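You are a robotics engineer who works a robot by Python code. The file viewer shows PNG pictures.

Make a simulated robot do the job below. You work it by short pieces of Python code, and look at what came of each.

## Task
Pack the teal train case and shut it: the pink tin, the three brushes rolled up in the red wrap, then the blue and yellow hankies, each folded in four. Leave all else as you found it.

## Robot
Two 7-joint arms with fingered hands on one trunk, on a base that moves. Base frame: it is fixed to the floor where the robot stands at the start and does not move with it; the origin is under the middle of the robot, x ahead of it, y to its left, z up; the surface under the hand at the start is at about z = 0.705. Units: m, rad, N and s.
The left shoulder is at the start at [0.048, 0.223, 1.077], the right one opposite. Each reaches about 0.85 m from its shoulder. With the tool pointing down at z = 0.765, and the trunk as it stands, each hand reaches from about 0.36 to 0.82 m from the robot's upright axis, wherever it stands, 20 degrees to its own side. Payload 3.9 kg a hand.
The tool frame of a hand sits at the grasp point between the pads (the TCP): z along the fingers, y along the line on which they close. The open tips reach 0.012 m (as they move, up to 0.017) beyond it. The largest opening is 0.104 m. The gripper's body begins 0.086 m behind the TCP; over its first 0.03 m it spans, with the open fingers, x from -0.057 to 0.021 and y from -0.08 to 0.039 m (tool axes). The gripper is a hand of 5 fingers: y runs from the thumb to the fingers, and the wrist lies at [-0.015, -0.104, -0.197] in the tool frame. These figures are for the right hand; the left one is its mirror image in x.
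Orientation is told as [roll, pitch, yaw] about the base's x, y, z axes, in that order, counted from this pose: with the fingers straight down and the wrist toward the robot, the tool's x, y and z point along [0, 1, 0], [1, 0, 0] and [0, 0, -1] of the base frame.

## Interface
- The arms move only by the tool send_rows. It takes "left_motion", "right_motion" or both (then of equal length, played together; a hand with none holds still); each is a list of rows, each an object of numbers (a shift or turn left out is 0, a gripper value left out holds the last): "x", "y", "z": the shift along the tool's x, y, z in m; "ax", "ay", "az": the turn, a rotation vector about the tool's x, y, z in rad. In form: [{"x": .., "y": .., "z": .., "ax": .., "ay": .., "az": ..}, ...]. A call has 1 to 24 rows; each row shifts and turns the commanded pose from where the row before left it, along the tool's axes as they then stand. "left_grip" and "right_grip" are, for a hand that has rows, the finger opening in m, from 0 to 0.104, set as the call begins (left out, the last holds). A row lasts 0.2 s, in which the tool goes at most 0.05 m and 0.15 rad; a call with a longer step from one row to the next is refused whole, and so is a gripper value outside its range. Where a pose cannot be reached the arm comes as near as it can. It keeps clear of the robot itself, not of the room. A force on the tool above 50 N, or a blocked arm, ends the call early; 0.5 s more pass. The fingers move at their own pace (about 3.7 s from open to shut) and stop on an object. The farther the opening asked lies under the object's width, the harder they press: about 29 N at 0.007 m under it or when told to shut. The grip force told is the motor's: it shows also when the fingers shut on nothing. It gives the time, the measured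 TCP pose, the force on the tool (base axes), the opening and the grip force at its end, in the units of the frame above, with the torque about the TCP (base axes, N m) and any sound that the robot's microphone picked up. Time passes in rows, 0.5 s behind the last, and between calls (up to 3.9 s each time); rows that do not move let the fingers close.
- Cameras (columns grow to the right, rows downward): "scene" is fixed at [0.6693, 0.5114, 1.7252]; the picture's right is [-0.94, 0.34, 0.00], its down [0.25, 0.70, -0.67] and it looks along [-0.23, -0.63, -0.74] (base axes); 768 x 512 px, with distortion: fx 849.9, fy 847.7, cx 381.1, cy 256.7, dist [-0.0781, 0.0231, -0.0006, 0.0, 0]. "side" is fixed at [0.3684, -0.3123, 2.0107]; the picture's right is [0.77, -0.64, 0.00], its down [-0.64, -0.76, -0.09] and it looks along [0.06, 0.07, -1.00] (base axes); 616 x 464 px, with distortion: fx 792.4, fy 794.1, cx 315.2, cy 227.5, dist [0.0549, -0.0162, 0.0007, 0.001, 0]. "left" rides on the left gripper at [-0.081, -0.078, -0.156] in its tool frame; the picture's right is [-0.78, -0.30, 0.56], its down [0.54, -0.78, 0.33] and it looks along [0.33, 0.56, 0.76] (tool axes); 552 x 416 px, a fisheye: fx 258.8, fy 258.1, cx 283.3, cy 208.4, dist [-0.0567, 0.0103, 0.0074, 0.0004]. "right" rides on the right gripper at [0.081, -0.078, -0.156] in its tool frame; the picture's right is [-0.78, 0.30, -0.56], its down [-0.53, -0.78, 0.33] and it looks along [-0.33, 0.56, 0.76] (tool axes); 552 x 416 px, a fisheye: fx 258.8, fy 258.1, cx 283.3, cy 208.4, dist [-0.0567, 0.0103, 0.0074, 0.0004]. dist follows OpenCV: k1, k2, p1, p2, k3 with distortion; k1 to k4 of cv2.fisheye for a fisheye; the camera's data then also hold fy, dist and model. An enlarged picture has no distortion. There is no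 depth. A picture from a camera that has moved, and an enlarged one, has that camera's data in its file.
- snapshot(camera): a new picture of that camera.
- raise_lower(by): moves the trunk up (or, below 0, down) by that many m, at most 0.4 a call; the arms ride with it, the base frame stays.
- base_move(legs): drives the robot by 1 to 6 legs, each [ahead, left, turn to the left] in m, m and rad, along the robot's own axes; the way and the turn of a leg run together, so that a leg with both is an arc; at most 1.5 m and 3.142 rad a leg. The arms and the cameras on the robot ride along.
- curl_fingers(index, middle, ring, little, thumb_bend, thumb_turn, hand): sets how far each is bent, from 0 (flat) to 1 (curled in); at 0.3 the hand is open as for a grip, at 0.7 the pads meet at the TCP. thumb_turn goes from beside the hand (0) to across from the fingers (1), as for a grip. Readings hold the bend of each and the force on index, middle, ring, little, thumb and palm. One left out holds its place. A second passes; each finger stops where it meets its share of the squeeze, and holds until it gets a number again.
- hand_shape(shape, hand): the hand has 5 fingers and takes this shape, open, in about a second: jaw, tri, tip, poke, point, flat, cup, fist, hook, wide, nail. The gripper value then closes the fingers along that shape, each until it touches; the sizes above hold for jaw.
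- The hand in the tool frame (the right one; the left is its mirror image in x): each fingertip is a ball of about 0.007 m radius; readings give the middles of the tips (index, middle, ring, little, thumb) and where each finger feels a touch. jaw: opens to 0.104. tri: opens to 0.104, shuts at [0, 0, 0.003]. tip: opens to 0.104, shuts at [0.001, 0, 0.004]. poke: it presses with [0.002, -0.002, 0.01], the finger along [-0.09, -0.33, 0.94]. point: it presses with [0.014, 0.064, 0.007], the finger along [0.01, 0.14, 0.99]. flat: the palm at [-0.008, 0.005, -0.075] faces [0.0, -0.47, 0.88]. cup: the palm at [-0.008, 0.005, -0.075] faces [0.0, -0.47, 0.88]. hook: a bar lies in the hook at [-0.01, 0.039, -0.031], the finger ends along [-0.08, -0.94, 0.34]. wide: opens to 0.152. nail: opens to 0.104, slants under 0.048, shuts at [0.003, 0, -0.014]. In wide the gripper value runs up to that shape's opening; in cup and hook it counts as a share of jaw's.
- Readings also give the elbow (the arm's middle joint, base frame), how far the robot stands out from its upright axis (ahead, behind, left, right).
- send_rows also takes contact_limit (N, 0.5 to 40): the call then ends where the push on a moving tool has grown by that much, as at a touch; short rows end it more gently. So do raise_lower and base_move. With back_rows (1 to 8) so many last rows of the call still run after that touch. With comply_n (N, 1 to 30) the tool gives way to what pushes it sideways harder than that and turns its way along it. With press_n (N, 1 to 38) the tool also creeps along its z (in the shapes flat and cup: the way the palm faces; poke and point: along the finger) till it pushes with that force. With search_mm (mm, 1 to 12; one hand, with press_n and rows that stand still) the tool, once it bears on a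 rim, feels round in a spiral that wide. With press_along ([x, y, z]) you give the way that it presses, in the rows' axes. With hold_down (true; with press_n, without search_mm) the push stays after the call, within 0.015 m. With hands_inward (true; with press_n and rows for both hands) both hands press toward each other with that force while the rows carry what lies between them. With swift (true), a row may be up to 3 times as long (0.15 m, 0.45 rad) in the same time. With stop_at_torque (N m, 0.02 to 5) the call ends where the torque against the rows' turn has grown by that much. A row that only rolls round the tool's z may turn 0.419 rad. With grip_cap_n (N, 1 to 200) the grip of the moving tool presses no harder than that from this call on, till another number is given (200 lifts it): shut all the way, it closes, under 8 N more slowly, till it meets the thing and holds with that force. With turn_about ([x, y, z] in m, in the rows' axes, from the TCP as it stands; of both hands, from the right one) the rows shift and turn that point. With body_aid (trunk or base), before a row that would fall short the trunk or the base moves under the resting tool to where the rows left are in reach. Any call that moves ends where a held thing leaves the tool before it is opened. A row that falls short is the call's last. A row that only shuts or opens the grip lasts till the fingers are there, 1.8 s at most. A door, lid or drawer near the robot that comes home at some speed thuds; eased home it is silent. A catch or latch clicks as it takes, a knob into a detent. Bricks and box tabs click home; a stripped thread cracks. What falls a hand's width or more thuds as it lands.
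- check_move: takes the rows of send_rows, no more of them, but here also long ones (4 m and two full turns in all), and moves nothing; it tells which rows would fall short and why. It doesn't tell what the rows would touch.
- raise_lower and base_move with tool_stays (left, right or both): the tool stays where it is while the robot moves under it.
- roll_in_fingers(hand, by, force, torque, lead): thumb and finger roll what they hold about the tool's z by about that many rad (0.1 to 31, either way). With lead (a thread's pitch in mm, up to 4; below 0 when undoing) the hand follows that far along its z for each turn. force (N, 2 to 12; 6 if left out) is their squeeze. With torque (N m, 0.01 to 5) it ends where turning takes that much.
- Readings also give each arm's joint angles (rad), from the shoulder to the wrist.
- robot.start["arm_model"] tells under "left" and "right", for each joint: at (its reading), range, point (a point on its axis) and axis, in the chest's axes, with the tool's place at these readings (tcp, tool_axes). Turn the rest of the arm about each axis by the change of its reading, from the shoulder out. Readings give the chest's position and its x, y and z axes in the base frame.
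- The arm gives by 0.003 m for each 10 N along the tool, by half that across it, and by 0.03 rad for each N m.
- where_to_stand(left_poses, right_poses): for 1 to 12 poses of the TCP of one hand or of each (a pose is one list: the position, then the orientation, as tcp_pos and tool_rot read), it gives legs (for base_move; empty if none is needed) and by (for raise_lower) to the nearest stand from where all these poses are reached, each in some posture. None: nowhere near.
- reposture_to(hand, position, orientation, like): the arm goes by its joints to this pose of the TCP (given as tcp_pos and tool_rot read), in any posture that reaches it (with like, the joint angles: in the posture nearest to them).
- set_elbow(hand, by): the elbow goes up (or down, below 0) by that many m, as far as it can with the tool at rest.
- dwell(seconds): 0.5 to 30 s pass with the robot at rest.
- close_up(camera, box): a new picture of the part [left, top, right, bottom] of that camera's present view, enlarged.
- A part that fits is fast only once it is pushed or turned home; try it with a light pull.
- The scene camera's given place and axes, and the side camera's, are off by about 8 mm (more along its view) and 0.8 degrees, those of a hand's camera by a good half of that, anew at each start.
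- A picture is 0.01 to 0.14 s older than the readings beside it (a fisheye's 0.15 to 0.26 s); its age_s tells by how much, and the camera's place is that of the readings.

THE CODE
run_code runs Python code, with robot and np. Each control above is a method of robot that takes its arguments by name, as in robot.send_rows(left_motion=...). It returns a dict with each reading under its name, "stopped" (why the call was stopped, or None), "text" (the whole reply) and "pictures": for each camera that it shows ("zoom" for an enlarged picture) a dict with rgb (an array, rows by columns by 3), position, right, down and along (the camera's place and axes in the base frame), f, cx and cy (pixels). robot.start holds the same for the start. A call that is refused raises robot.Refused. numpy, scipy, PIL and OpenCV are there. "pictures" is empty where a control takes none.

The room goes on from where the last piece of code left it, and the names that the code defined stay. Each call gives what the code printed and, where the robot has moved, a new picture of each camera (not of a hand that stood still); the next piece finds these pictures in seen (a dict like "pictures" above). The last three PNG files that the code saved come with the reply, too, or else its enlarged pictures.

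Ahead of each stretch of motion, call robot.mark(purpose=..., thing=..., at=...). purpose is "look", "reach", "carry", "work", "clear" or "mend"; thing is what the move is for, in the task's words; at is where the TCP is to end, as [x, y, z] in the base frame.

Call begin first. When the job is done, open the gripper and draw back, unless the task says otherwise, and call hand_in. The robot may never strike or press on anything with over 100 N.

Request:
begin()

```text
The code runs in /workdir/runs/start0.
clock: 0.0
left_tcp_pos: [0.4988, -0.0658, 0.9322]
left_tool_rot: [0.0, 0.003, 0.0]
left_wrist_force: [0.0, 0.0, 0.0]
left_wrist_torque: [0.0, 0.0, 0.0]
left_grip_width: 0.1036
left_grasp_force: 0.0
left_shape: jaw
left_bend: [0.3, 0.3, 0.3, 0.3, 0.3, 0.97]
left_finger forces: [0.1, 0.1, 0.0, 0.0, 0.0, 0.0]
left_fingertips: [[-0.0061, 0.0585, 0.0027], [0.0119, 0.0592, 0.0033], [0.0281, 0.0605, 0.0003], [0.0428, 0.0564, -0.0184], [-0.0004, -0.0587, 0.0015]]
left_joint angles: [1.721, 0.143, -1.419, 1.714, 0.96, -1.691, 1.485]
left_elbow: [0.375, 0.2499, 1.085]
right_tcp_pos: [0.3056, -0.407, 0.912]
right_tool_rot: [0.0, 0.0, 0.0]
right_wrist_force: [0.0, 0.0, 0.0]
right_wrist_torque: [0.0, 0.0, 0.0]
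right_grip_width: 0.1036
right_grasp_force: 0.1
right_shape: jaw
right_bend: [0.3, 0.3, 0.3, 0.3, 0.3, 0.97]
right_finger forces: [0.0, 0.0, 0.1, 0.0, 0.0, 0.1]
right_fingertips: [[0.0058, 0.0574, 0.0033], [-0.0107, 0.0588, 0.0038], [-0.0285, 0.0591, 0.0004], [-0.0426, 0.0566, -0.0183], [-0.0002, -0.0579, 0.0027]]
right_joint angles: [0.424, 2.517, -0.819, 2.456, 1.45, -0.12, 0.712]
right_elbow: [-0.012, -0.427, 1.327]
trunk travel left (down, up): [-0.198, 0.193]
robot x, y, heading: [-0.0002, 0.0052, 0.0]
stands out: [0.58, 0.42, 0.3, 0.51]
chest position: [0.0095, -0.0019, 1.0814]
chest axes: [[0.9909, 0.0003, -0.1343], [0.0, 1.0, 0.0018], [0.1343, -0.0018, 0.9909]]
at 0 s; pictures: scene, right, left, side
```

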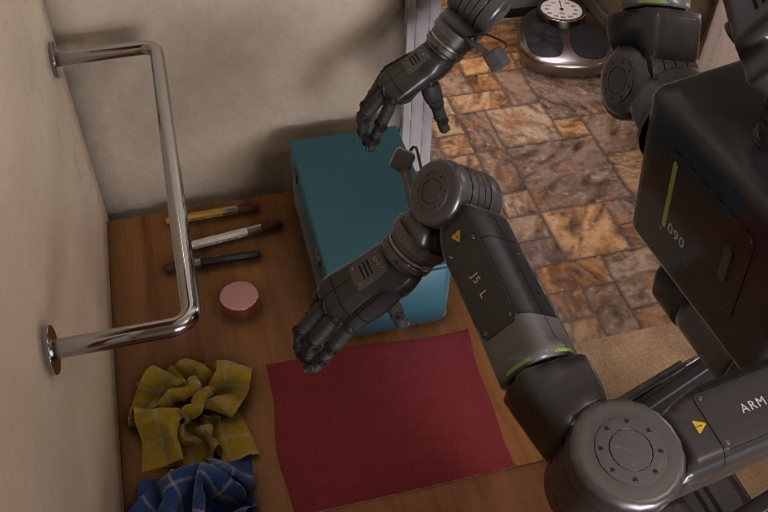

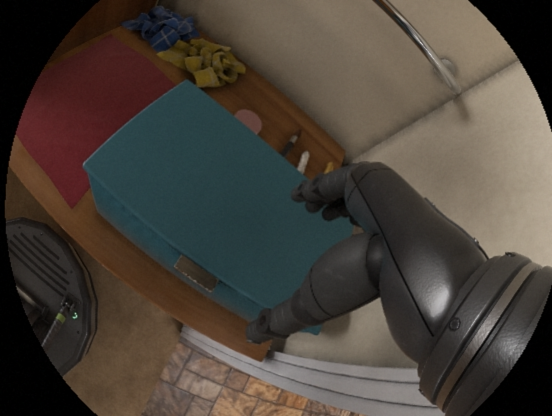

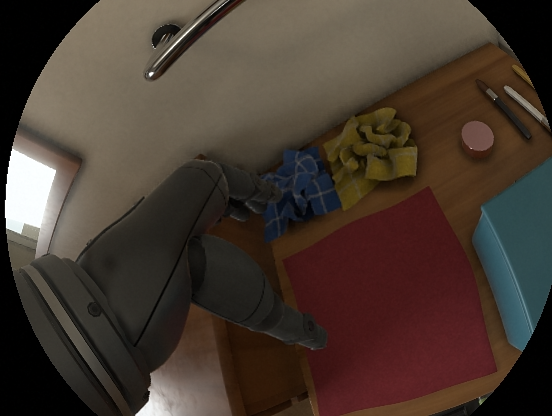

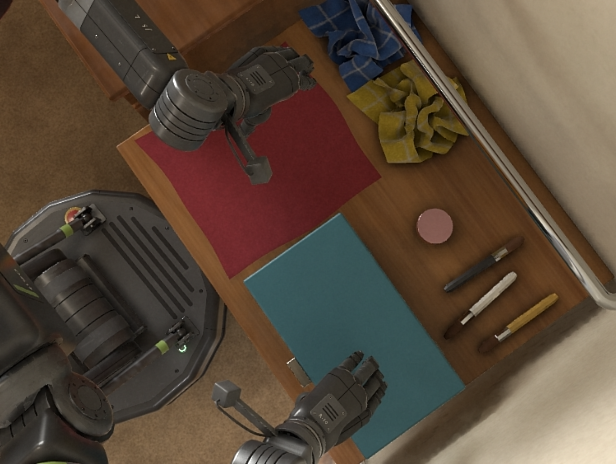

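```python
import numpy as np, cv2
from PIL import Image
print(robot.start.keys())
for k,v in robot.start['pictures'].items():
    print(k,{a:(b if a!='rgb' else b.shape) for a,b in v.items()})
print(robot.start['arm_model'])
print(robot.start['text'])
r=robot.close_up(camera='side',box=[200,180,500,464])
print({a:(b if a!='rgb' else b.shape) for a,b in r['pictures']['zoom'].items()})
r=robot.close_up(camera='right',box=[130,200,280,330])
r=robot.close_up(camera='scene',box=[240,100,500,350])
```

```text
dict_keys(['stopped', 'text', 'clock', 'left_tcp_pos', 'left_tool_rot', 'left_wrist_force', 'left_wrist_torque', 'left_grip_width', 'left_grasp_force', 'left_shape', 'left_bend', 'left_finger forces', 'left_fingertips', 'left_joint angles', 'left_elbow', 'right_tcp_pos', 'right_tool_rot', 'right_wrist_force', 'right_wrist_torque', 'right_grip_width', 'right_grasp_force', 'right_shape', 'right_bend', 'right_finger forces', 'right_fingertips', 'right_joint angles', 'right_elbow', 'trunk travel left (down, up)', 'robot x, y, heading', 'stands out', 'chest position', 'chest axes', 'pictures', 'arm_model'])
scene {'position': array([0.6693, 0.5114, 1.7252]), 'right': array([-0.941 ,  0.3383,  0.    ]), 'down': array([ 0.2509,  0.6979, -0.6709]), 'along': array([-0.227 , -0.6313, -0.7416]), 'f': 849.9, 'cx': 381.1, 'cy': 256.7, 'fy': 847.7, 'dist': array([-0.0781,  0.0231, -0.0006,  0.    ,  0.    ]), 'model': 'radial', 'age_s': 0.117, 'rgb': (512, 768, 3)}
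right {'position': array([ 0.2289, -0.3264,  1.0673]), 'right': array([ 0.295 , -0.7758,  0.5577]), 'down': array([-0.7762, -0.535 , -0.3336]), 'along': array([ 0.5572, -0.3345, -0.76  ]), 'f': 258.8, 'cx': 283.3, 'cy': 208.4, 'fy': 258.1, 'dist': array([-0.0567,  0.0103,  0.0074,  0.0004]), 'model': 'fisheye', 'age_s': 0.225, 'rgb': (416, 552, 3)}
left {'position': array([ 0.4215, -0.1463,  1.0879]), 'right': array([-0.2967, -0.7763, -0.556 ]), 'down': array([-0.7774,  0.5346, -0.3315]), 'along': array([ 0.5547,  0.3339, -0.7622]), 'f': 258.8, 'cx': 283.3, 'cy': 208.4, 'fy': 258.1, 'dist': array([-0.0567,  0.0103,  0.0074,  0.0004]), 'model': 'fisheye', 'age_s': 0.166, 'rgb': (416, 552, 3)}
side {'position': array([ 0.3684, -0.3123,  2.0107]), 'right': array([ 0.7657, -0.6432,  0.    ]), 'down': array([-0.6404, -0.7623, -0.0941]), 'along': array([ 0.0605,  0.0721, -0.9956]), 'f': 792.4, 'cx': 315.2, 'cy': 227.5, 'fy': 794.1, 'dist': array([ 0.0549, -0.0162,  0.0007,  0.001 ,  0.    ]), 'model': 'radial', 'age_s': 0.054, 'rgb': (464, 616, 3)}
{'left': {'at': [1.72107, 0.14312, -1.41965, 1.71374, 0.95993, -1.69087, 1.4844], 'range': [[-1.15192, 2.96706], [-0.40143, 2.56563], [-2.56563, 2.56563], [0.03491, 2.51327], [-2.86234, 2.86234], [-2.00713, 2.00713], [-3.00197, 3.00197]], 'point': [[0.0392, 0.1555, 0.0003], [0.0392, 0.225, 0.0001], [0.1354, 0.239, 0.0148], [0.3621, 0.2522, 0.0523], [0.3795, 0.1565, 0.0701], [0.3746, -0.0467, 0.1007], [0.4132, -0.0469, 0.0616]], 'axis': [[-0.0002, -1.0, 0.0018], [-0.1504, 0.0018, 0.9886], [-0.9785, -0.1427, -0.1486], [0.1699, -0.1508, -0.9738], [0.024, 0.9886, -0.1489], [-0.7096, -0.0881, -0.6991], [-0.702, 0.0032, 0.7121]], 'slides': [False, False, False, False, False, False, False], 'tcp': [0.5042, -0.0625, -0.0809], 'tool_axes': [[0.0009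, 1.0, -0.0036], [0.9912, -0.0005, 0.1321], [0.1321, -0.0037, -0.9912]]}, 'right': {'at': [0.42342, 2.51676, -0.81856, 2.45498, 1.45037, -0.12113, 0.71244], 'range': [[-1.15192, 2.96706], [-0.40143, 2.56563], [-2.56563, 2.56563], [0.03491, 2.51327], [-2.86234, 2.86234], [-2.00713, 2.00713], [-3.00197, 3.00197]], 'point': [[0.0392, -0.1516, 0.0008], [0.0391, -0.2211, 0.0009], [0.0063, -0.2785, 0.0737], [-0.0543, -0.4241, 0.2413], [0.0278, -0.4334, 0.1871], [0.185, -0.4179, 0.0554], [0.2237, -0.4181, 0.0164]], 'axis': [[-0.0002, -1.0, 0.0018], [-0.9114, -0.0005, -0.4115], [-0.3339, -0.5835, 0.7403], [0.5011, 0.5553, 0.6637], [0.7644, 0.0756, -0.6403], [0.463, -0.7555, 0.4635], [0.7045, -0.0036, -0.7097]], 'slides': [False, False, False, False, False, False, False], 'tcp': [0.3152, -0.4037, -0.1259], 'tool_axes': [[0.0012, 1.0, -0.0039], [0.9908, -0.0006, 0.1356], [0.1356, -0.0041, -0.9908]]}}
clock: 0.0
left_tcp_pos: [0.4988, -0.0658, 0.9322]
left_tool_rot: [0.0, 0.003, 0.0]
left_wrist_force: [0.0, 0.0, 0.0]
left_wrist_torque: [0.0, 0.0, 0.0]
left_grip_width: 0.1036
left_grasp_force: 0.0
left_shape: jaw
left_bend: [0.3, 0.3, 0.3, 0.3, 0.3, 0.97]
left_finger forces: [0.1, 0.1, 0.0, 0.0, 0.0, 0.0]
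left_fingertips: [[-0.0061, 0.0585, 0.0027], [0.0119, 0.0592, 0.0033], [0.0281, 0.0605, 0.0003], [0.0428, 0.0564, -0.0184], [-0.0004, -0.0587, 0.0015]]
left_joint angles: [1.721, 0.143, -1.419, 1.714, 0.96, -1.691, 1.485]
left_elbow: [0.375, 0.2499, 1.085]
right_tcp_pos: [0.3056, -0.407, 0.912]
right_tool_rot: [0.0, 0.0, 0.0]
right_wrist_force: [0.0, 0.0, 0.0]
right_wrist_torque: [0.0, 0.0, 0.0]
right_grip_width: 0.1036
right_grasp_force: 0.1
right_shape: jaw
right_bend: [0.3, 0.3, 0.3, 0.3, 0.3, 0.97]
right_finger forces: [0.0, 0.0, 0.1, 0.0, 0.0, 0.1]
right_fingertips: [[0.0058, 0.0574, 0.0033], [-0.0107, 0.0588, 0.0038], [-0.0285, 0.0591, 0.0004], [-0.0426, 0.0566, -0.0183], [-0.0002, -0.0579, 0.0027]]
right_joint angles: [0.424, 2.517, -0.819, 2.456, 1.45, -0.12, 0.712]
right_elbow: [-0.012, -0.427, 1.327]
trunk travel left (down, up): [-0.198, 0.193]
robot x, y, heading: [-0.0002, 0.0052, 0.0]
stands out: [0.58, 0.42, 0.3, 0.51]
chest position: [0.0095, -0.0019, 1.0814]
chest axes: [[0.9909, 0.0003, -0.1343], [0.0, 1.0, 0.0018], [0.1343, -0.0018, 0.9909]]
{'position': array([ 0.3684, -0.3123,  2.0107]), 'right': array([ 0.7657, -0.6432,  0.    ]), 'down': array([-0.6404, -0.7623, -0.0941]), 'along': array([ 0.0605,  0.0721, -0.9956]), 'f': 1298.0, 'cx': 251.4, 'cy': 77.5, 'age_s': 0.054, 'rgb': (462, 616, 3)}
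at 0 s; pictures: 002_zoom.png, 003_zoom.png, 004_zoom.png
```

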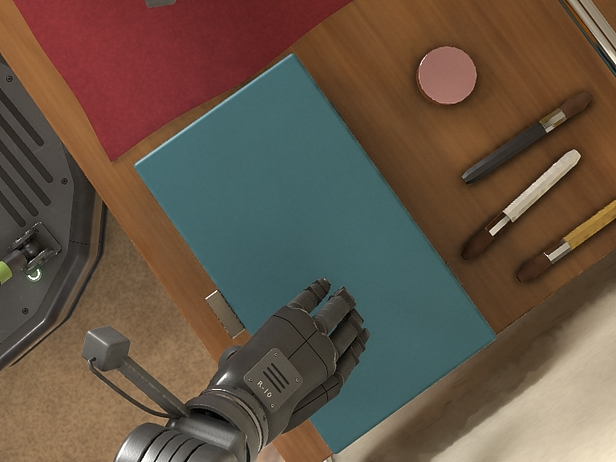

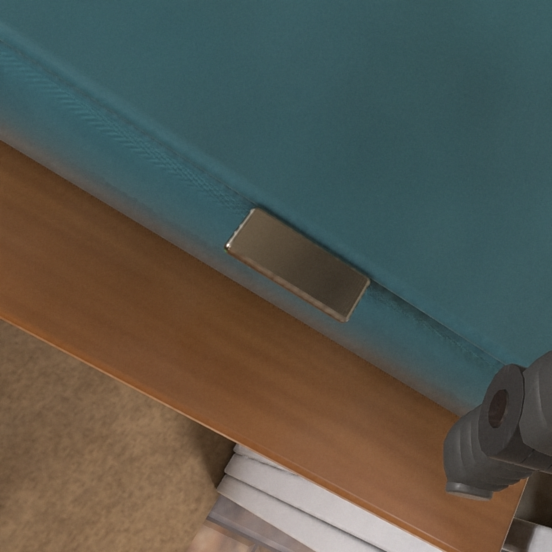

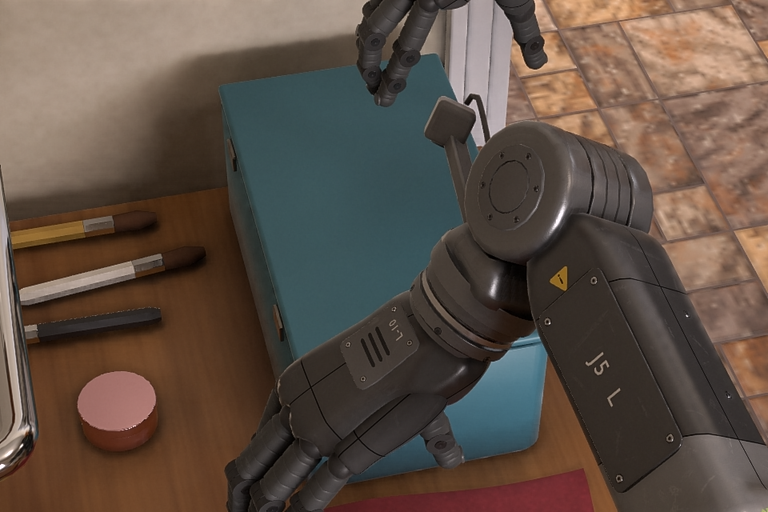

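```python
import numpy as np, cv2
from PIL import Image, ImageDraw
from scipy.spatial.transform import Rotation as Rot
from scipy.optimize import least_squares
np.set_printoptions(precision=4,suppress=True,linewidth=160)
def camR(c): return np.array([c['right'],c['down'],c['along']])
def proj(c,P):
    P=np.atleast_2d(np.array(P,float))
    q=(P-c['position'])@camR(c).T
    fx=c['f'];fy=c.get('fy',fx)
    m=c.get('model',None)
    if m=='fisheye':
        r=np.hypot(q[:,0],q[:,1]);th=np.arctan2(r,q[:,2]);k=c['dist']
        td=th*(1+k[0]*th**2+k[1]*th**4+k[2]*th**6+k[3]*th**8)
        s=td/np.maximum(r,1e-9);x=q[:,0]*s;y=q[:,1]*s
    else:
        x=q[:,0]/q[:,2];y=q[:,1]/q[:,2]
        if m=='radial':
            k1,k2,p1,p2,k3=c['dist'];r2=x*x+y*y;d=1+k1*r2+k2*r2**2+k3*r2**3
            x,y=x*d+2*p1*x*y+p2*(r2+2*x*x),y*d+p1*(r2+2*y*y)+2*p2*x*y
    return np.stack([fx*x+c['cx'],fy*y+c['cy']],1)
def ray(c,uv):
    uv=np.atleast_2d(np.array(uv,float));fx=c['f'];fy=c.get('fy',fx)
    K=np.array([[fx,0,c['cx']],[0,fy,c['cy']],[0,0,1]])
    m=c.get('model',None)
    if m=='fisheye':
        x=(uv[:,0]-c['cx'])/fx;y=(uv[:,1]-c['cy'])/fy;td=np.hypot(x,y);th=td.copy();k=c['dist']
        for i in range(20):
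            f=th*(1+k[0]*th**2+k[1]*th**4+k[2]*th**6+k[3]*th**8)-td
            th-=f/(1+3*k[0]*th**2+5*k[1]*th**4+7*k[2]*th**6+9*k[3]*th**8)
        s=np.sin(th)/np.maximum(td,1e-9);d=np.stack([x*s,y*s,np.cos(th)],1)
    else:
        n=cv2.undistortPoints(uv.reshape(-1,1,2),K,np.array(c['dist']) if m=='radial' else np.zeros(5)).reshape(-1,2)
        d=np.c_[n,np.ones(len(n))]
    d=d@camR(c)
    return d/np.linalg.norm(d,axis=1)[:,None]
def onz(c,uv,z):
    d=ray(c,uv);t=(z-c['position'][2])/d[:,2]
    return c['position']+d*t[:,None]
def tri(obs):
    A=np.zeros((3,3));b=np.zeros(3);L=[]
    for c,uv in obs:
        d=ray(c,uv)[0];M=np.eye(3)-np.outer(d,d);A+=M;b+=M@c['position'];L.append((M,c['position']))
    p=np.linalg.solve(A,b)
    return p,np.array([np.linalg.norm(M@(p-o)) for M,o in L])
def ortho(c,z,xr=(0.15,0.85),yr=(-0.65,0.3),s=1000,grid=0.05,pts=None):
    # up = +x, left = +y
    H=int((xr[1]-xr[0])*s);W=int((yr[1]-yr[0])*s)
    X,Y=np.meshgrid(xr[1]-np.arange(H)/s,yr[1]-np.arange(W)/s,indexing='ij')
    uv=proj(c,np.c_[X.ravel(),Y.ravel(),np.full(X.size,z)]).astype(np.float32)
    im=cv2.remap(c['rgb'],uv[:,0].reshape(H,W),uv[:,1].reshape(H,W),cv2.INTER_CUBIC)
    im=Image.fromarray(im);d=ImageDraw.Draw(im,'RGBA')
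    if grid:
        for x in np.arange(np.ceil(xr[0]/grid)*grid,xr[1],grid):
            v=(xr[1]-x)*s;d.line([(0,v),(W,v)],fill=(255,255,255,50));d.text((2,v),'%.2f'%x,fill=(255,255,0,255))
        for y in np.arange(np.ceil(yr[0]/grid)*grid,yr[1],grid):
            u=(yr[1]-y)*s;d.line([(u,0),(u,H)],fill=(255,255,255,50));d.text((u+1,2),'%.2f'%y,fill=(255,255,0,255))
    if pts is not None:
        for p in pts:
            u=(yr[1]-p[1])*s;v=(xr[1]-p[0])*s;d.ellipse([u-3,v-3,u+3,v+3],outline=(0,255,0,255))
    return im
S0=robot.start['pictures']
for k in ['side','scene','left']:
    ortho(S0[k],0.705).save(f'o_{k}.png')
```

```text
at 0 s; pictures: o_side.png, o_scene.png, o_left.png
```

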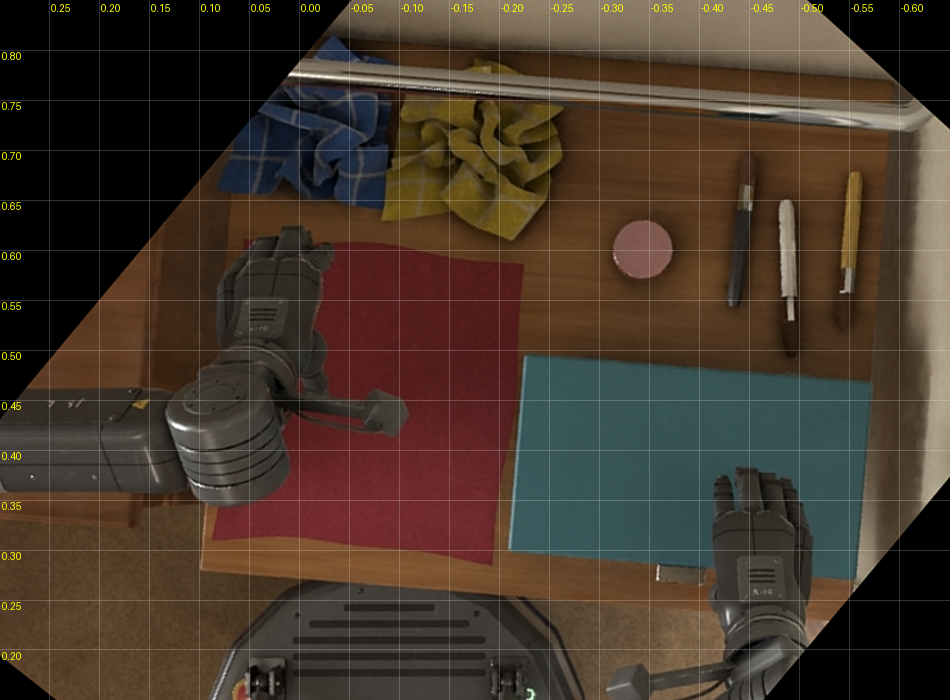

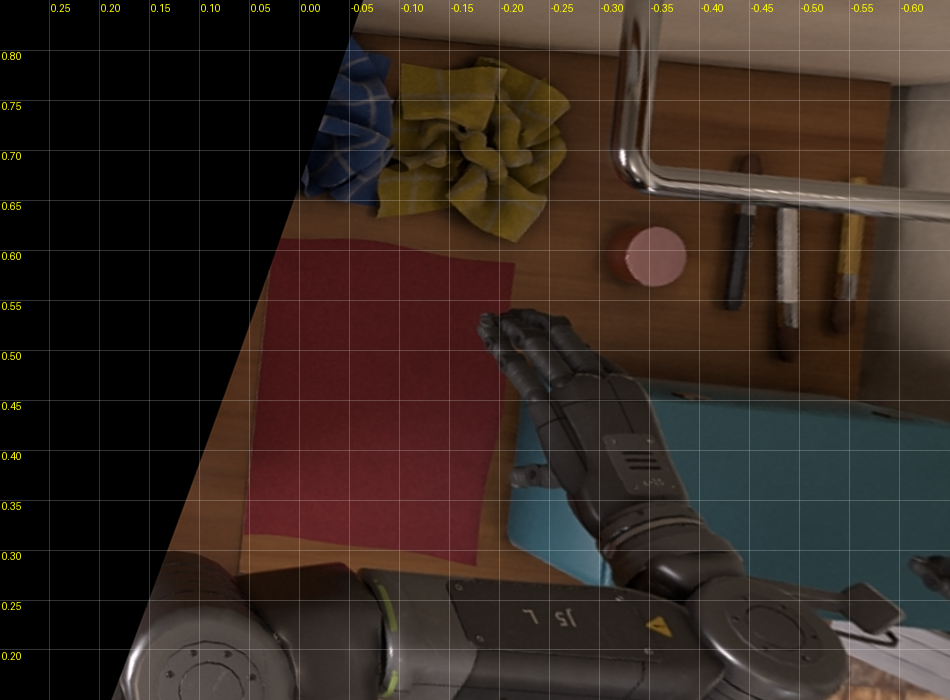

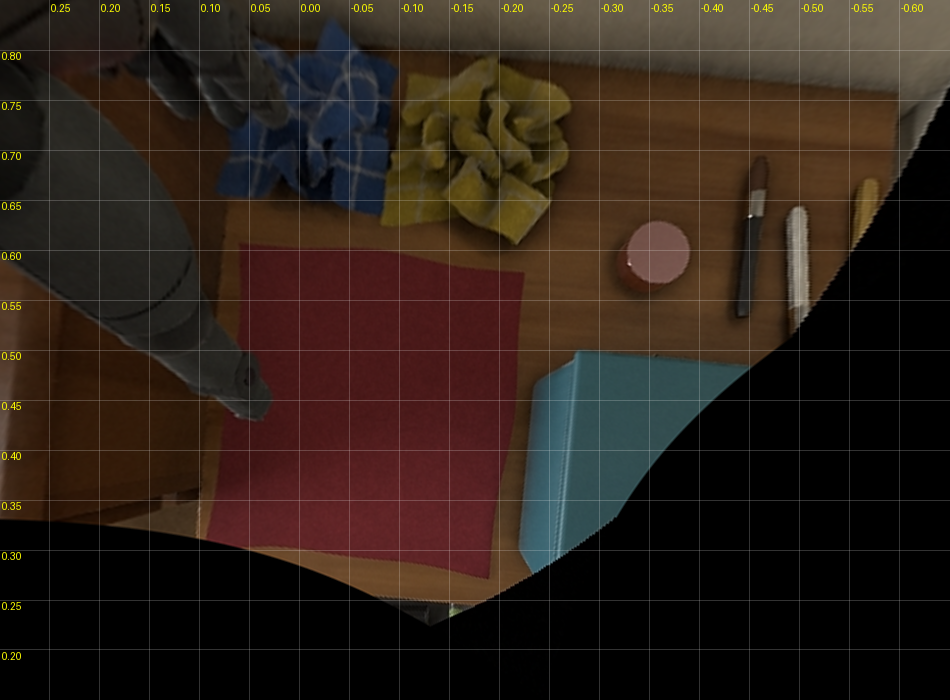

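```python
Z={}
def zoom(cam,box,name=None):
    r=robot.close_up(camera=cam,box=[int(b) for b in box]);z=r['pictures']['zoom']
    if name: Z[name]=z
    return z
zoom('left',[100,180,420,416],'a')
zoom('left',[240,80,440,260],'b')
zoom('side',[40,0,340,225],'c')
```

```text
at 0 s; pictures: 005_zoom.png, 006_zoom.png, 007_zoom.png
```

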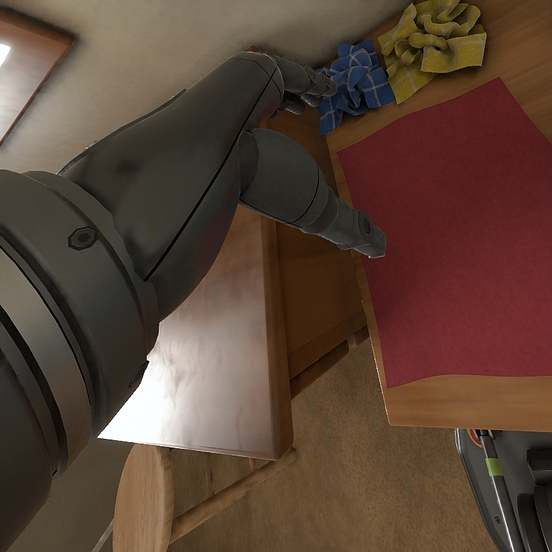

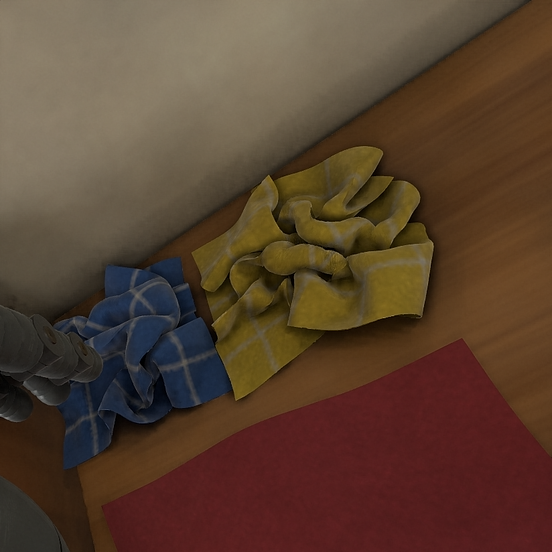

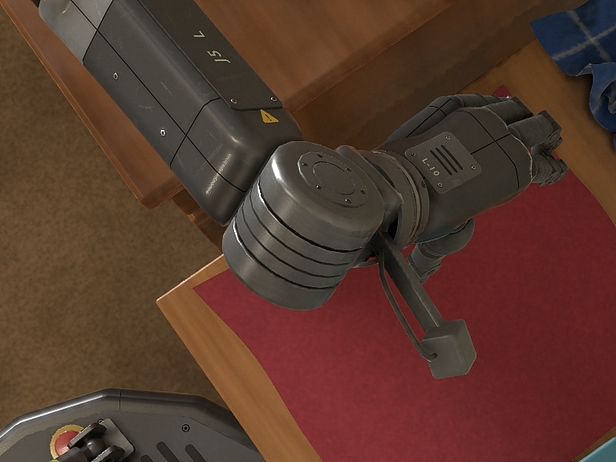

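```python
zoom('side',[280,0,500,170],'d')
zoom('scene',[100,340,300,512],'e')
zoom('right',[0,0,280,260],'f')
```

```text
at 0 s; pictures: 008_zoom.png, 009_zoom.png, 010_zoom.png
```

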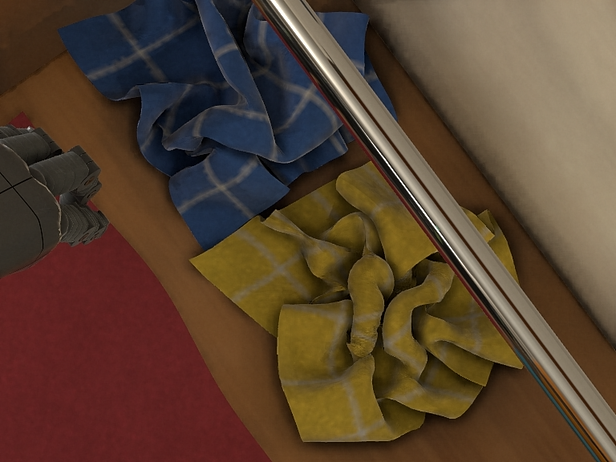

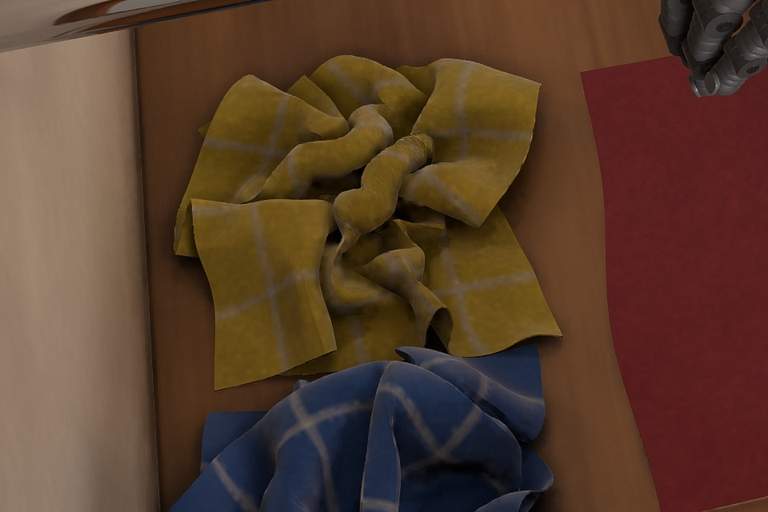

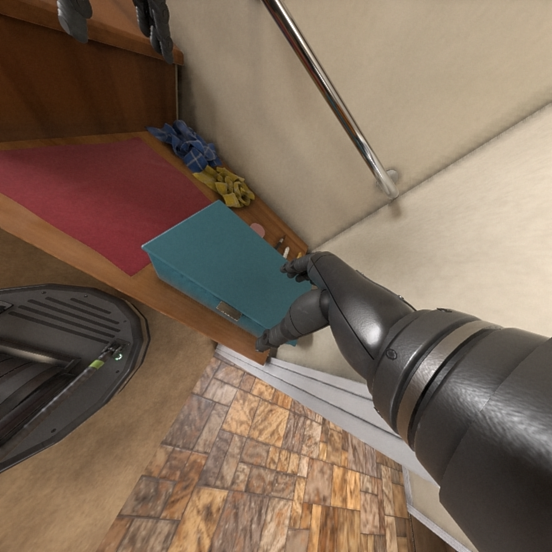

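```python
def crops(items,sz=24,k=6,cols=6,name='crops.png'):
    tiles=[]
    for lab,c,uv in items:
        M=np.array([[k,0,-(uv[0]-sz/2)*k],[0,k,-(uv[1]-sz/2)*k]],float)
        t=cv2.warpAffine(c['rgb'],M,(sz*k,sz*k),flags=cv2.INTER_CUBIC)
        t=np.clip((t/255.)**0.75*255,0,255).astype(np.uint8)
        im=Image.fromarray(t);d=ImageDraw.Draw(im);m=sz*k/2
        d.line([(m-4,m),(m+4,m)],fill=(0,255,0));d.line([(m,m-4),(m,m+4)],fill=(0,255,0));d.text((2,2),lab,fill=(255,255,0))
        tiles.append(im)
    rows=(len(tiles)+cols-1)//cols;W=sz*k+4
    out=Image.new('RGB',(cols*W,rows*W))
    for i,t in enumerate(tiles): out.paste(t,((i%cols)*W,(i//cols)*W))
    out.save(name)
OB={
'wFR':{'side':(381,178),'scene':(266.5,365),'left':(430,187)},
'wNR':{'side':(229,279),'scene':(468,330),'left':(496,371),'right':(73,207)},
'wNL':{'side':(136,139),'scene':(513,465)},
'wFL':{'side':(286,42),'left':(283,259),'right':(108,36)},
'cNL':{'side':(245,280),'right':(83,164),'scene':(449,262)},
'cFL':{'side':(341,213),'right':(187,81),'left':(481,208)},
'cFR':{'side':(465,387),'scene':(290,142)},
'cNR':{'side':(364,458),'scene':(397,127)},
'yNL':{'side':(348,95),'scene':(259,453),'left':(343,209)},
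'tin':{'side':(435,226),'scene':(239,296),'left':(478,135),'right':(248,123)},
'bNL':{'side':(300,10),'left':(266,242),'right':(121,25)},
'tab1':{'side':(287,362),'right':(174,267)},
'tFR':{'scene':(108,221),'left':(493,42),'right':(345,152)},
}
crops([(n+' '+k,S0[k],uv) for n,o in OB.items() for k,uv in o.items()],cols=7)
for n,o in OB.items():
    print(n,*tri([(S0[k],uv) for k,uv in o.items()]))
```

```text
wFR [ 0.5845 -0.2262  0.6864] [0.004  0.0001 0.0039]
wNR [ 0.2823 -0.1853  0.702 ] [0.0063 0.0089 0.0108 0.0085]
wNL [0.323  0.0737 0.7405] [0.0081 0.0081]
wFL [0.6082 0.0554 0.7084] [0.0036 0.0031 0.0013]
cNL [ 0.3089 -0.2149  0.8263] [0.0044 0.0028 0.0035]
cFL [ 0.4783 -0.2344  0.8345] [0.0051 0.0025 0.0073]
cFR [ 0.4528 -0.5457  0.825 ] [0.0053 0.0053]
cNR [ 0.2729 -0.5286  0.8192] [0.0055 0.0055]
yNL [ 0.633  -0.0805  0.6981] [0.0018 0.0009 0.0011]
tin [ 0.5942 -0.3435  0.725 ] [0.0032 0.0049 0.0076 0.0041]
bNL [0.6646 0.0806 0.7035] [0.0017 0.0063 0.006 ]
tab1 [ 0.2801 -0.3516  0.8169] [0.0008 0.0008]
tFR [ 0.7608 -0.5984  0.7035] [0.0065 0.0104 0.0052]
at 0 s; pictures: crops.png
```

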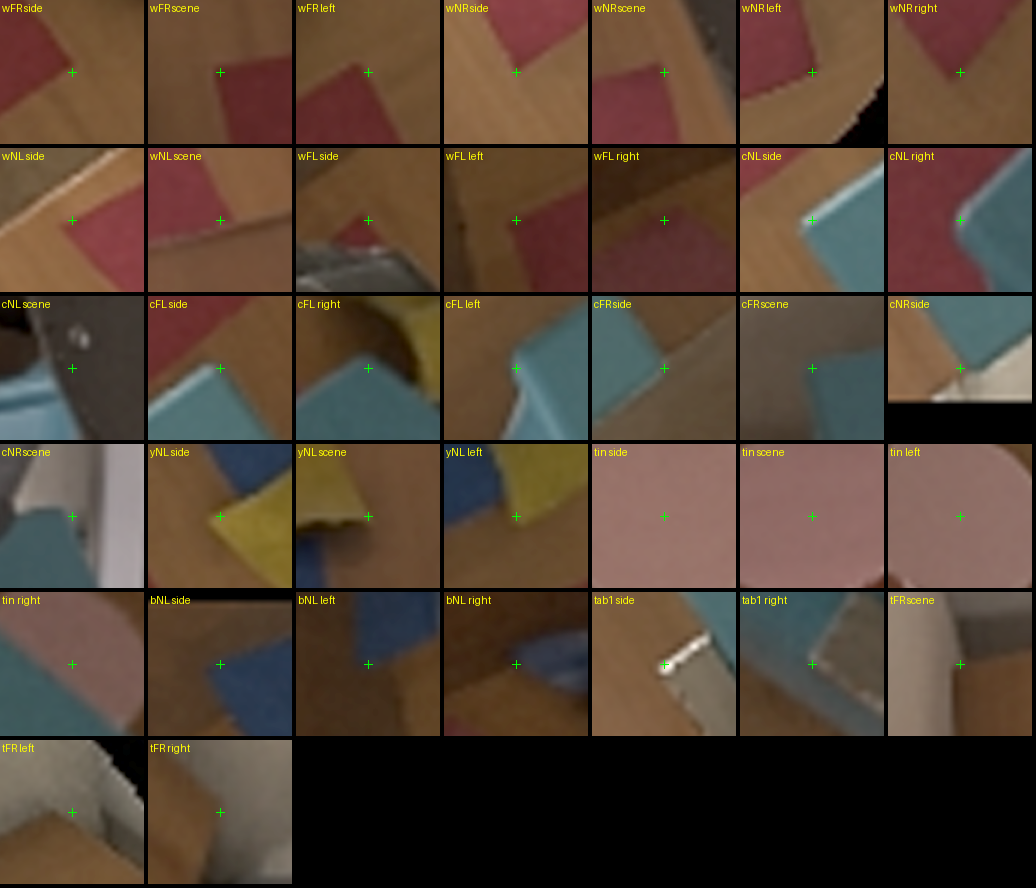

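```python
OB={
'wFR':{'side':(381.2,177.7),'scene':(265.5,363.5),'left':(428.7,185.3)},
'wNR':{'side':(229.7,278),'scene':(468.7,328.2),'left':(496.8,370.8),'right':(71.3,208.7)},
'wNL':{'side':(134.3,140)},
'wFL':{'side':(286,41.2),'left':(281.7,259.3),'right':(108.7,33.8)},
'cNL':{'side':(243.5,280.3),'right':(81.8,164)},
'cFL':{'side':(339.7,212.3),'right':(186.3,78.8),'left':(480.5,206)},
'cFR':{'side':(465,387),'scene':(289.3,140.2)},
'cNR':{'side':(365.3,458.7),'scene':(398,125.5)},
'yNL':{'side':(346,95.8),'scene':(258.8,453.7),'left':(342.8,211.3)},
'tin':{'side':(434.5,225.7),'scene':(238.6,295.7),'left':(477.3,135.3)},
'bNL':{'side':(297.5,10.7),'left':(263.7,242.3),'right':(120.8,23.8)},
'tab1':{'side':(286.5,363),'right':(173.5,266)},
'tFR':{'scene':(106.5,219.5),'left':(490.2,42),'right':(344.3,153)},
}
R0=np.array([[0,1,0],[1,0,0],[0,0,-1]],float).T
def Rm(rpy): return Rot.from_euler('xyz',rpy).as_matrix()@R0
def rpy_of(R): return Rot.from_matrix(R@R0.T).as_euler('xyz')
def pose(r,h): return np.array(r[h+'_tcp_pos'],float),Rm(r[h+'_tool_rot'])
def tips(r,h):
    p,R=pose(r,h);return p+np.array(r[h+'_fingertips'])@R.T
def mark_img(c,P,name,rad=0.007):
    im=Image.fromarray(np.clip((c['rgb']/255.)**0.7*255,0,255).astype(np.uint8));d=ImageDraw.Draw(im)
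    P=np.atleast_2d(P)
    for p,uv in zip(P,proj(c,P)):
        rr=rad*c['f']/max(0.02,(p-c['position'])@c['along'])
        d.ellipse([uv[0]-rr,uv[1]-rr,uv[0]+rr,uv[1]+rr],outline=(0,255,0))
    if name: im.save(name)
    return im
TL=tips(robot.start,'left');TR=tips(robot.start,'right')
ims=[]
for cam,box in [('scene',[280,280,430,380]),('scene',[340,80,460,160]),('side',[210,30,330,140]),('side',[310,330,410,410]),('left',[210,150,350,360]),('right',[230,150,370,360])]:
    z=zoom(cam,box);ims.append(mark_img(z,np.r_[TL,TR],None))
def montage(ims,name,cols=2):
    w=max(i.size[0] for i in ims);h=max(i.size[1] for i in ims);rows=(len(ims)+cols-1)//cols
    o=Image.new('RGB',(w*cols,h*rows))
    for i,t in enumerate(ims): o.paste(t,((i%cols)*w,(i//cols)*h))
    o.save(name)
montage(ims[:2],'m1.png');montage(ims[2:4],'m2.png');montage(ims[4:],'m3.png')
```

```text
at 0 s; pictures: m1.png, m2.png, m3.png
```

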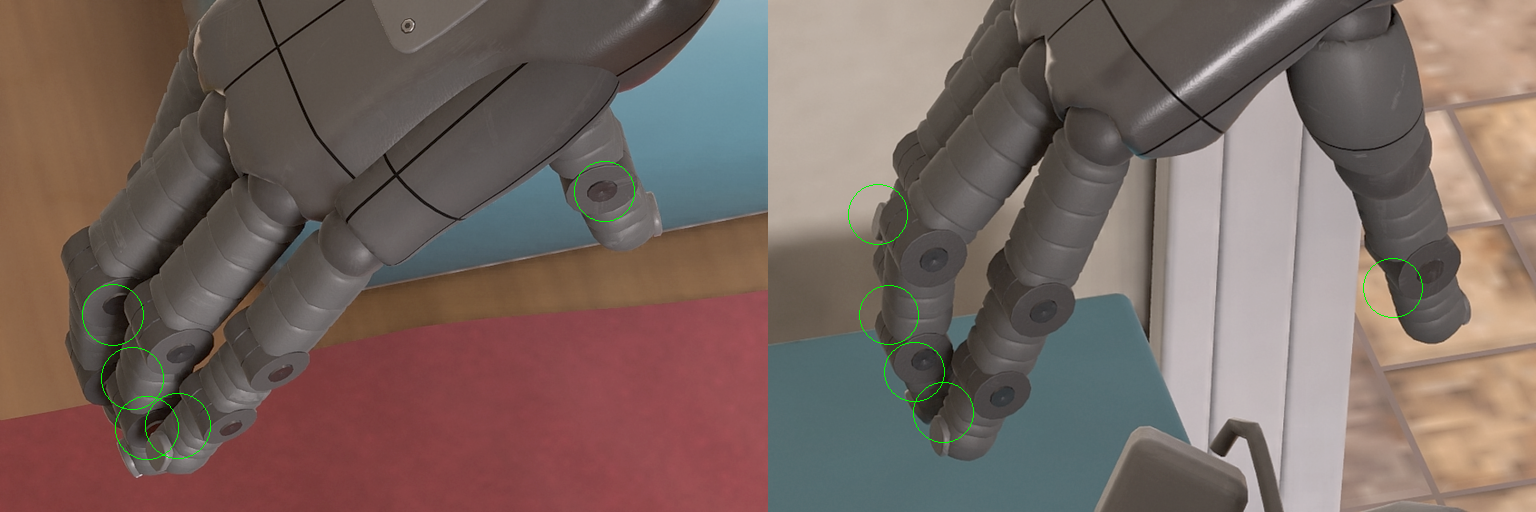

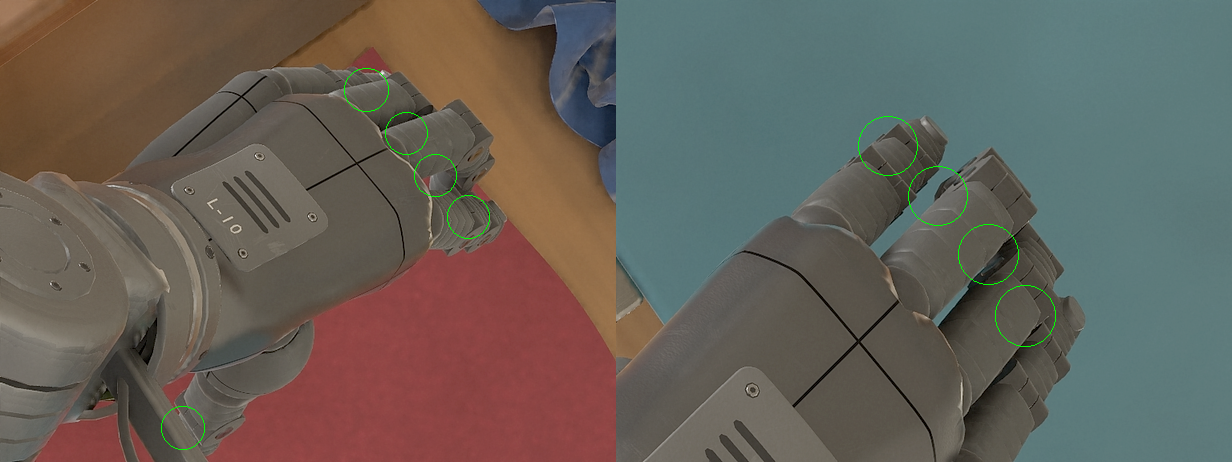

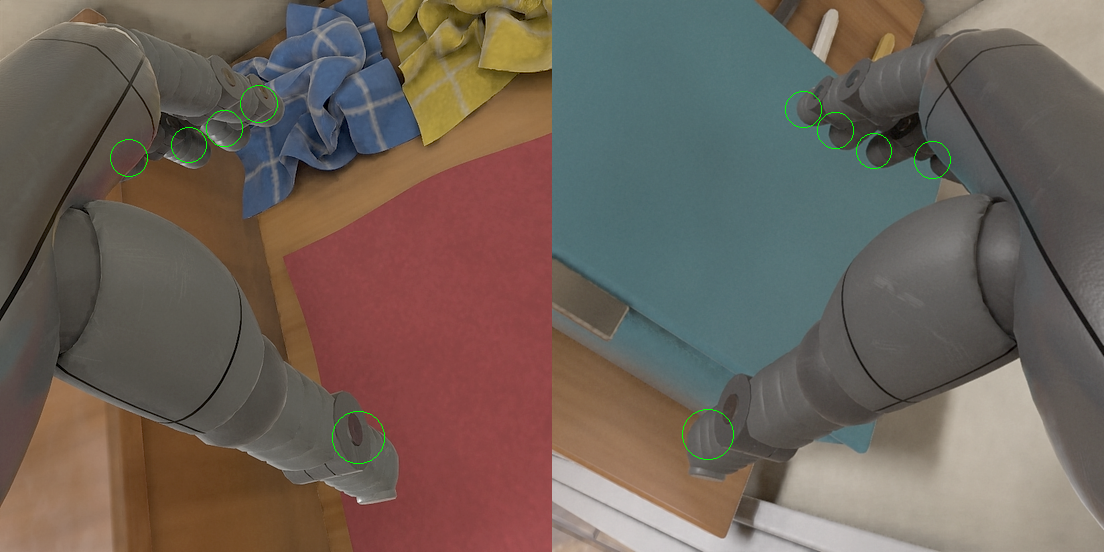

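```python
zs=[zoom(cam,box) for cam,box in [('scene',[280,280,430,380]),('scene',[340,80,460,160]),('side',[210,30,330,140]),('side',[310,330,410,410]),('left',[210,150,350,360]),('right',[230,150,370,360])]]
CAMS=['scene','side','left','right']
COR={k:np.zeros(6) for k in CAMS}
def fix(c,name,Rt=None,cor=None):
    # correction: base axes for fixed cameras, tool axes for hand cameras
    x=(cor or COR)[name];d=dict(c)
    t,w=x[:3],x[3:]
    if name in('left','right'): t=Rt@t;w=Rt@w
    Q=Rot.from_rotvec(w).as_matrix()
    d['position']=c['position']+t
    for a in('right','down','along'): d[a]=Q@c[a]
    return d
def slim(c): return {k:v for k,v in c.items() if k!='rgb'}
Rt0={h:pose(robot.start,h)[1] for h in('left','right')}
BA=[]  # (point name or xyz, cam name, cam dict, Rt, uv, sigma px)
for n,o in OB.items():
    if len(o)>1:
        for k,uv in o.items(): BA.append((n,k,slim(S0[k]),Rt0.get(k),uv,0.7))
nomR=np.array([[0.006,0.059,0.003],[-0.011,0.059,0.004],[-0.028,0.06,0],[-0.043,0.057,-0.019],[0,-0.0595,0.002]]);nomL=nomR*[-1,1,1]
pL,RL=pose(robot.start,'left');pR,RR=pose(robot.start,'right')
TLn=pL+nomL@RL.T;TRn=pR+nomR@RR.T
for P,k,z,uv,s in [(TLn[4],'scene',zs[0],(627,220),7),(TLn[3],'scene',zs[0],(180,443),7),(TRn[4],'scene',zs[1],(667,313),7),(TRn[0],'scene',zs[1],(200,431),7),
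   (TRn[0],'side',zs[3],(303,140),14),(TRn[3],'side',zs[3],(440,320),14),
   (TLn[4],'left',zs[4],(370,474),8),(TLn[0],'left',zs[4],(265,110),5),(TLn[1],'left',zs[4],(229,133),5),(TLn[2],'left',zs[4],(189,149),5),
   (TRn[4],'right',zs[5],(160,448),8),(TRn[0],'right',zs[5],(261,110),5),(TRn[1],'right',zs[5],(288,133),5),(TRn[2],'right',zs[5],(329,151),5)]:
    BA.append((P,k,slim(z),Rt0.get(k),uv,s))
ONT={'wFR':0.001,'wNR':0.001,'wFL':0.001,'tFR':0.0}
ZT_prior=(0.705,0.003)
def bundle(verbose=True):
    global COR,PT,ZT
    names=sorted({b[0] for b in BA if isinstance(b[0],str)})
    P0=[tri([(fix(b[2],b[1],b[3]),b[4]) for b in BA if isinstance(b[0],str) and b[0]==n])[0] for n in names]
    x0=np.r_[np.concatenate([COR[k] for k in CAMS]),0.705,np.ravel(P0)]
    def res(x):
        cor={k:x[6*i:6*i+6] for i,k in enumerate(CAMS)};zt=x[24];P=dict(zip(names,x[25:].reshape(-1,3)));r=[]
        for n,k,c,Rt,uv,s in BA:
            r+=list((proj(fix(c,k,Rt,cor),P[n] if isinstance(n,str) else n)[0]-uv)/s)
        for k in CAMS:
            f=1 if k in('scene','side') else 0.55
            r+=list(cor[k][:3]/(0.006*f))+list(cor[k][3:]/(0.009*f))
        r.append((zt-ZT_prior[0])/ZT_prior[1])
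        for n,h in ONT.items(): r.append((P[n][2]-zt-h)/0.001)
        return np.array(r)
    s=least_squares(res,x0,loss='soft_l1',x_scale=0.01);x=s.x
    COR={k:x[6*i:6*i+6] for i,k in enumerate(CAMS)};ZT=x[24];PT=dict(zip(names,x[25:].reshape(-1,3)))
    if verbose:
        print('rms',np.sqrt(np.mean(s.fun**2)),'zt',ZT)
        for k in CAMS: print(k,COR[k])
        for n in names: print(n,PT[n])
        rr=s.fun[:2*len(BA)].reshape(-1,2)
        print([(b[0] if isinstance(b[0],str) else 'tip',b[1],r.round(1)) for b,r in zip(BA,rr) if np.abs(r).max()>1.8])
bundle()
C0={k:fix(S0[k],k,Rt0.get(k)) for k in CAMS}
for k in ['side','scene','left']:
    ortho(C0[k],0.705).save(f'o_{k}.png')
```

```text
rms 0.6757335868495387 zt 0.7056473614570371
scene [ 0.002  -0.0102 -0.0138 -0.0027  0.0125  0.0105]
side [-0.0021  0.0024  0.0063  0.0018  0.0004 -0.0075]
left [ 0.0025  0.0069  0.0045 -0.0058 -0.0019 -0.0043]
right [ 0.0022 -0.0012  0.0008 -0.0013 -0.0054 -0.0075]
bNL [0.6645 0.0869 0.7051]
cFL [ 0.481  -0.2291  0.8351]
cFR [ 0.4536 -0.5433  0.8332]
cNL [ 0.3058 -0.2131  0.8322]
cNR [ 0.2749 -0.5262  0.8309]
tFR [ 0.7665 -0.5933  0.7052]
tab1 [ 0.2764 -0.3471  0.834 ]
tin [ 0.5947 -0.3391  0.7292]
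wFL [0.6132 0.0604 0.7067]
wFR [ 0.5846 -0.2212  0.7066]
wNR [ 0.2839 -0.1859  0.7072]
yNL [ 0.629  -0.0784  0.7113]
[('wFL', 'right', array([2.7, 0.8])), ('bNL', 'right', array([-2.1, -0.7]))]
at 0 s; pictures: o_side.png, o_scene.png, o_left.png
```

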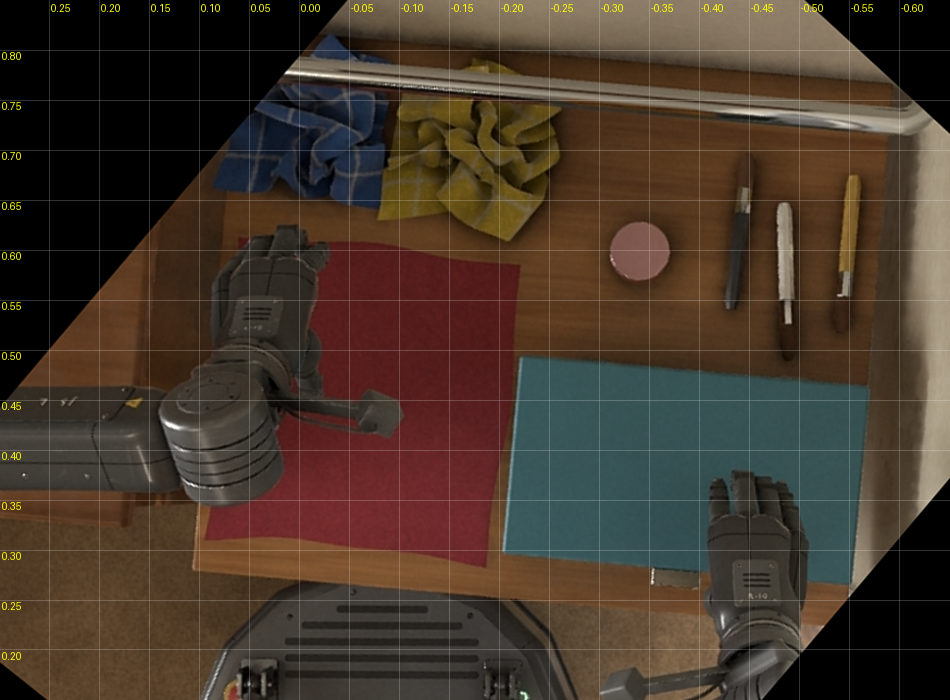

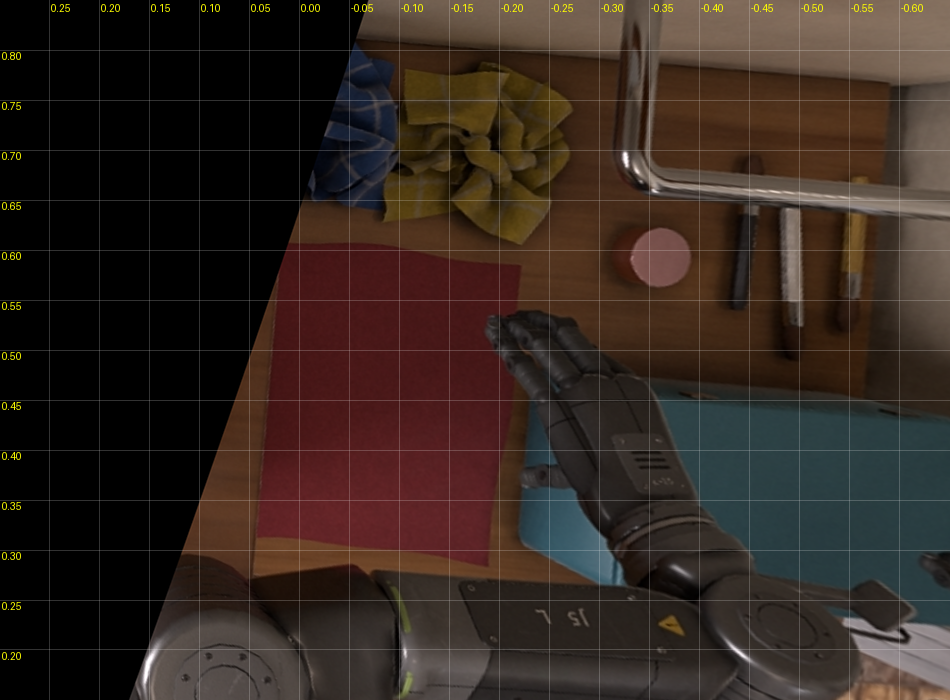

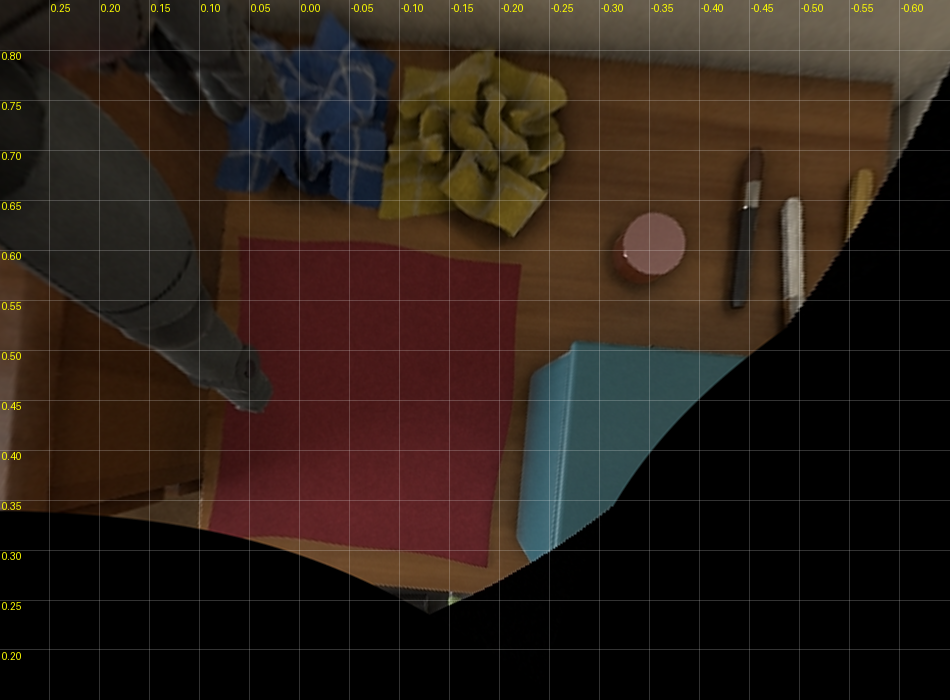

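```python
Zf={'a':fix(Z['a'],'left',Rt0['left']),'c':fix(Z['c'],'side'),'f':fix(Z['f'],'right',Rt0['right'])}
print('rail R bend',tri([(C0['scene'],(153,49)),(C0['side'],(606,297))]))
print('rail L bend',tri([(C0['scene'],(189,319)),(C0['left'],(151,74))]))
print('flange R',tri([(C0['scene'],(53,58)),(C0['right'],(445,68))]))
print('flange L',tri([(C0['scene'],(50,350)),(C0['left'],(166,36))]))
print('chest NR',tri([(Zf['a'],(277,460)),(Zf['c'],(149,205))]))
print('chest FR',tri([(C0['left'],(200,155)),(Zf['f'],(183,55))]))
for z in(0.95,1.0): print(onz(C0['scene'],[(240,511),(546,460)],z))
print('table NL',onz(C0['side'],[(116,147)],0.705),'NR',onz(C0['right'],[(262,360)],0.705))
zb=fix(zoom('side',[420,200,580,370]),'side');zc=fix(zoom('scene',[150,180,310,330]),'scene')
ortho(zb,0.712,xr=(0.47,0.73),yr=(-0.6,-0.28),s=3000,grid=0.02).save('b1.png')
ortho(zc,0.712,xr=(0.47,0.73),yr=(-0.6,-0.28),s=3000,grid=0.02).save('b2.png')
```

```text
rail R bend (array([ 0.6354, -0.5285,  1.0544]), array([0.0006, 0.0006]))
rail L bend (array([ 0.673 , -0.0495,  1.0505]), array([0.0006, 0.0006]))
flange R (array([ 0.7664, -0.5502,  1.0582]), array([0.0024, 0.0024]))
flange L (array([ 0.8084, -0.0548,  1.0537]), array([0.002, 0.002]))
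chest NR (array([0.3311, 0.1141, 0.8611]), array([0.0006, 0.0006]))
chest FR (array([0.7983, 0.0714, 0.8628]), array([0.0013, 0.0013]))
[[0.6713 0.1146 0.95  ]
 [0.3684 0.16   0.95  ]]
[[0.6713 0.14   1.    ]
 [0.3883 0.1824 1.    ]]
table NL [[0.2801 0.1064 0.705 ]] NR [[ 0.229  -0.5442  0.705 ]]
at 0 s; pictures: b1.png, b2.png
```

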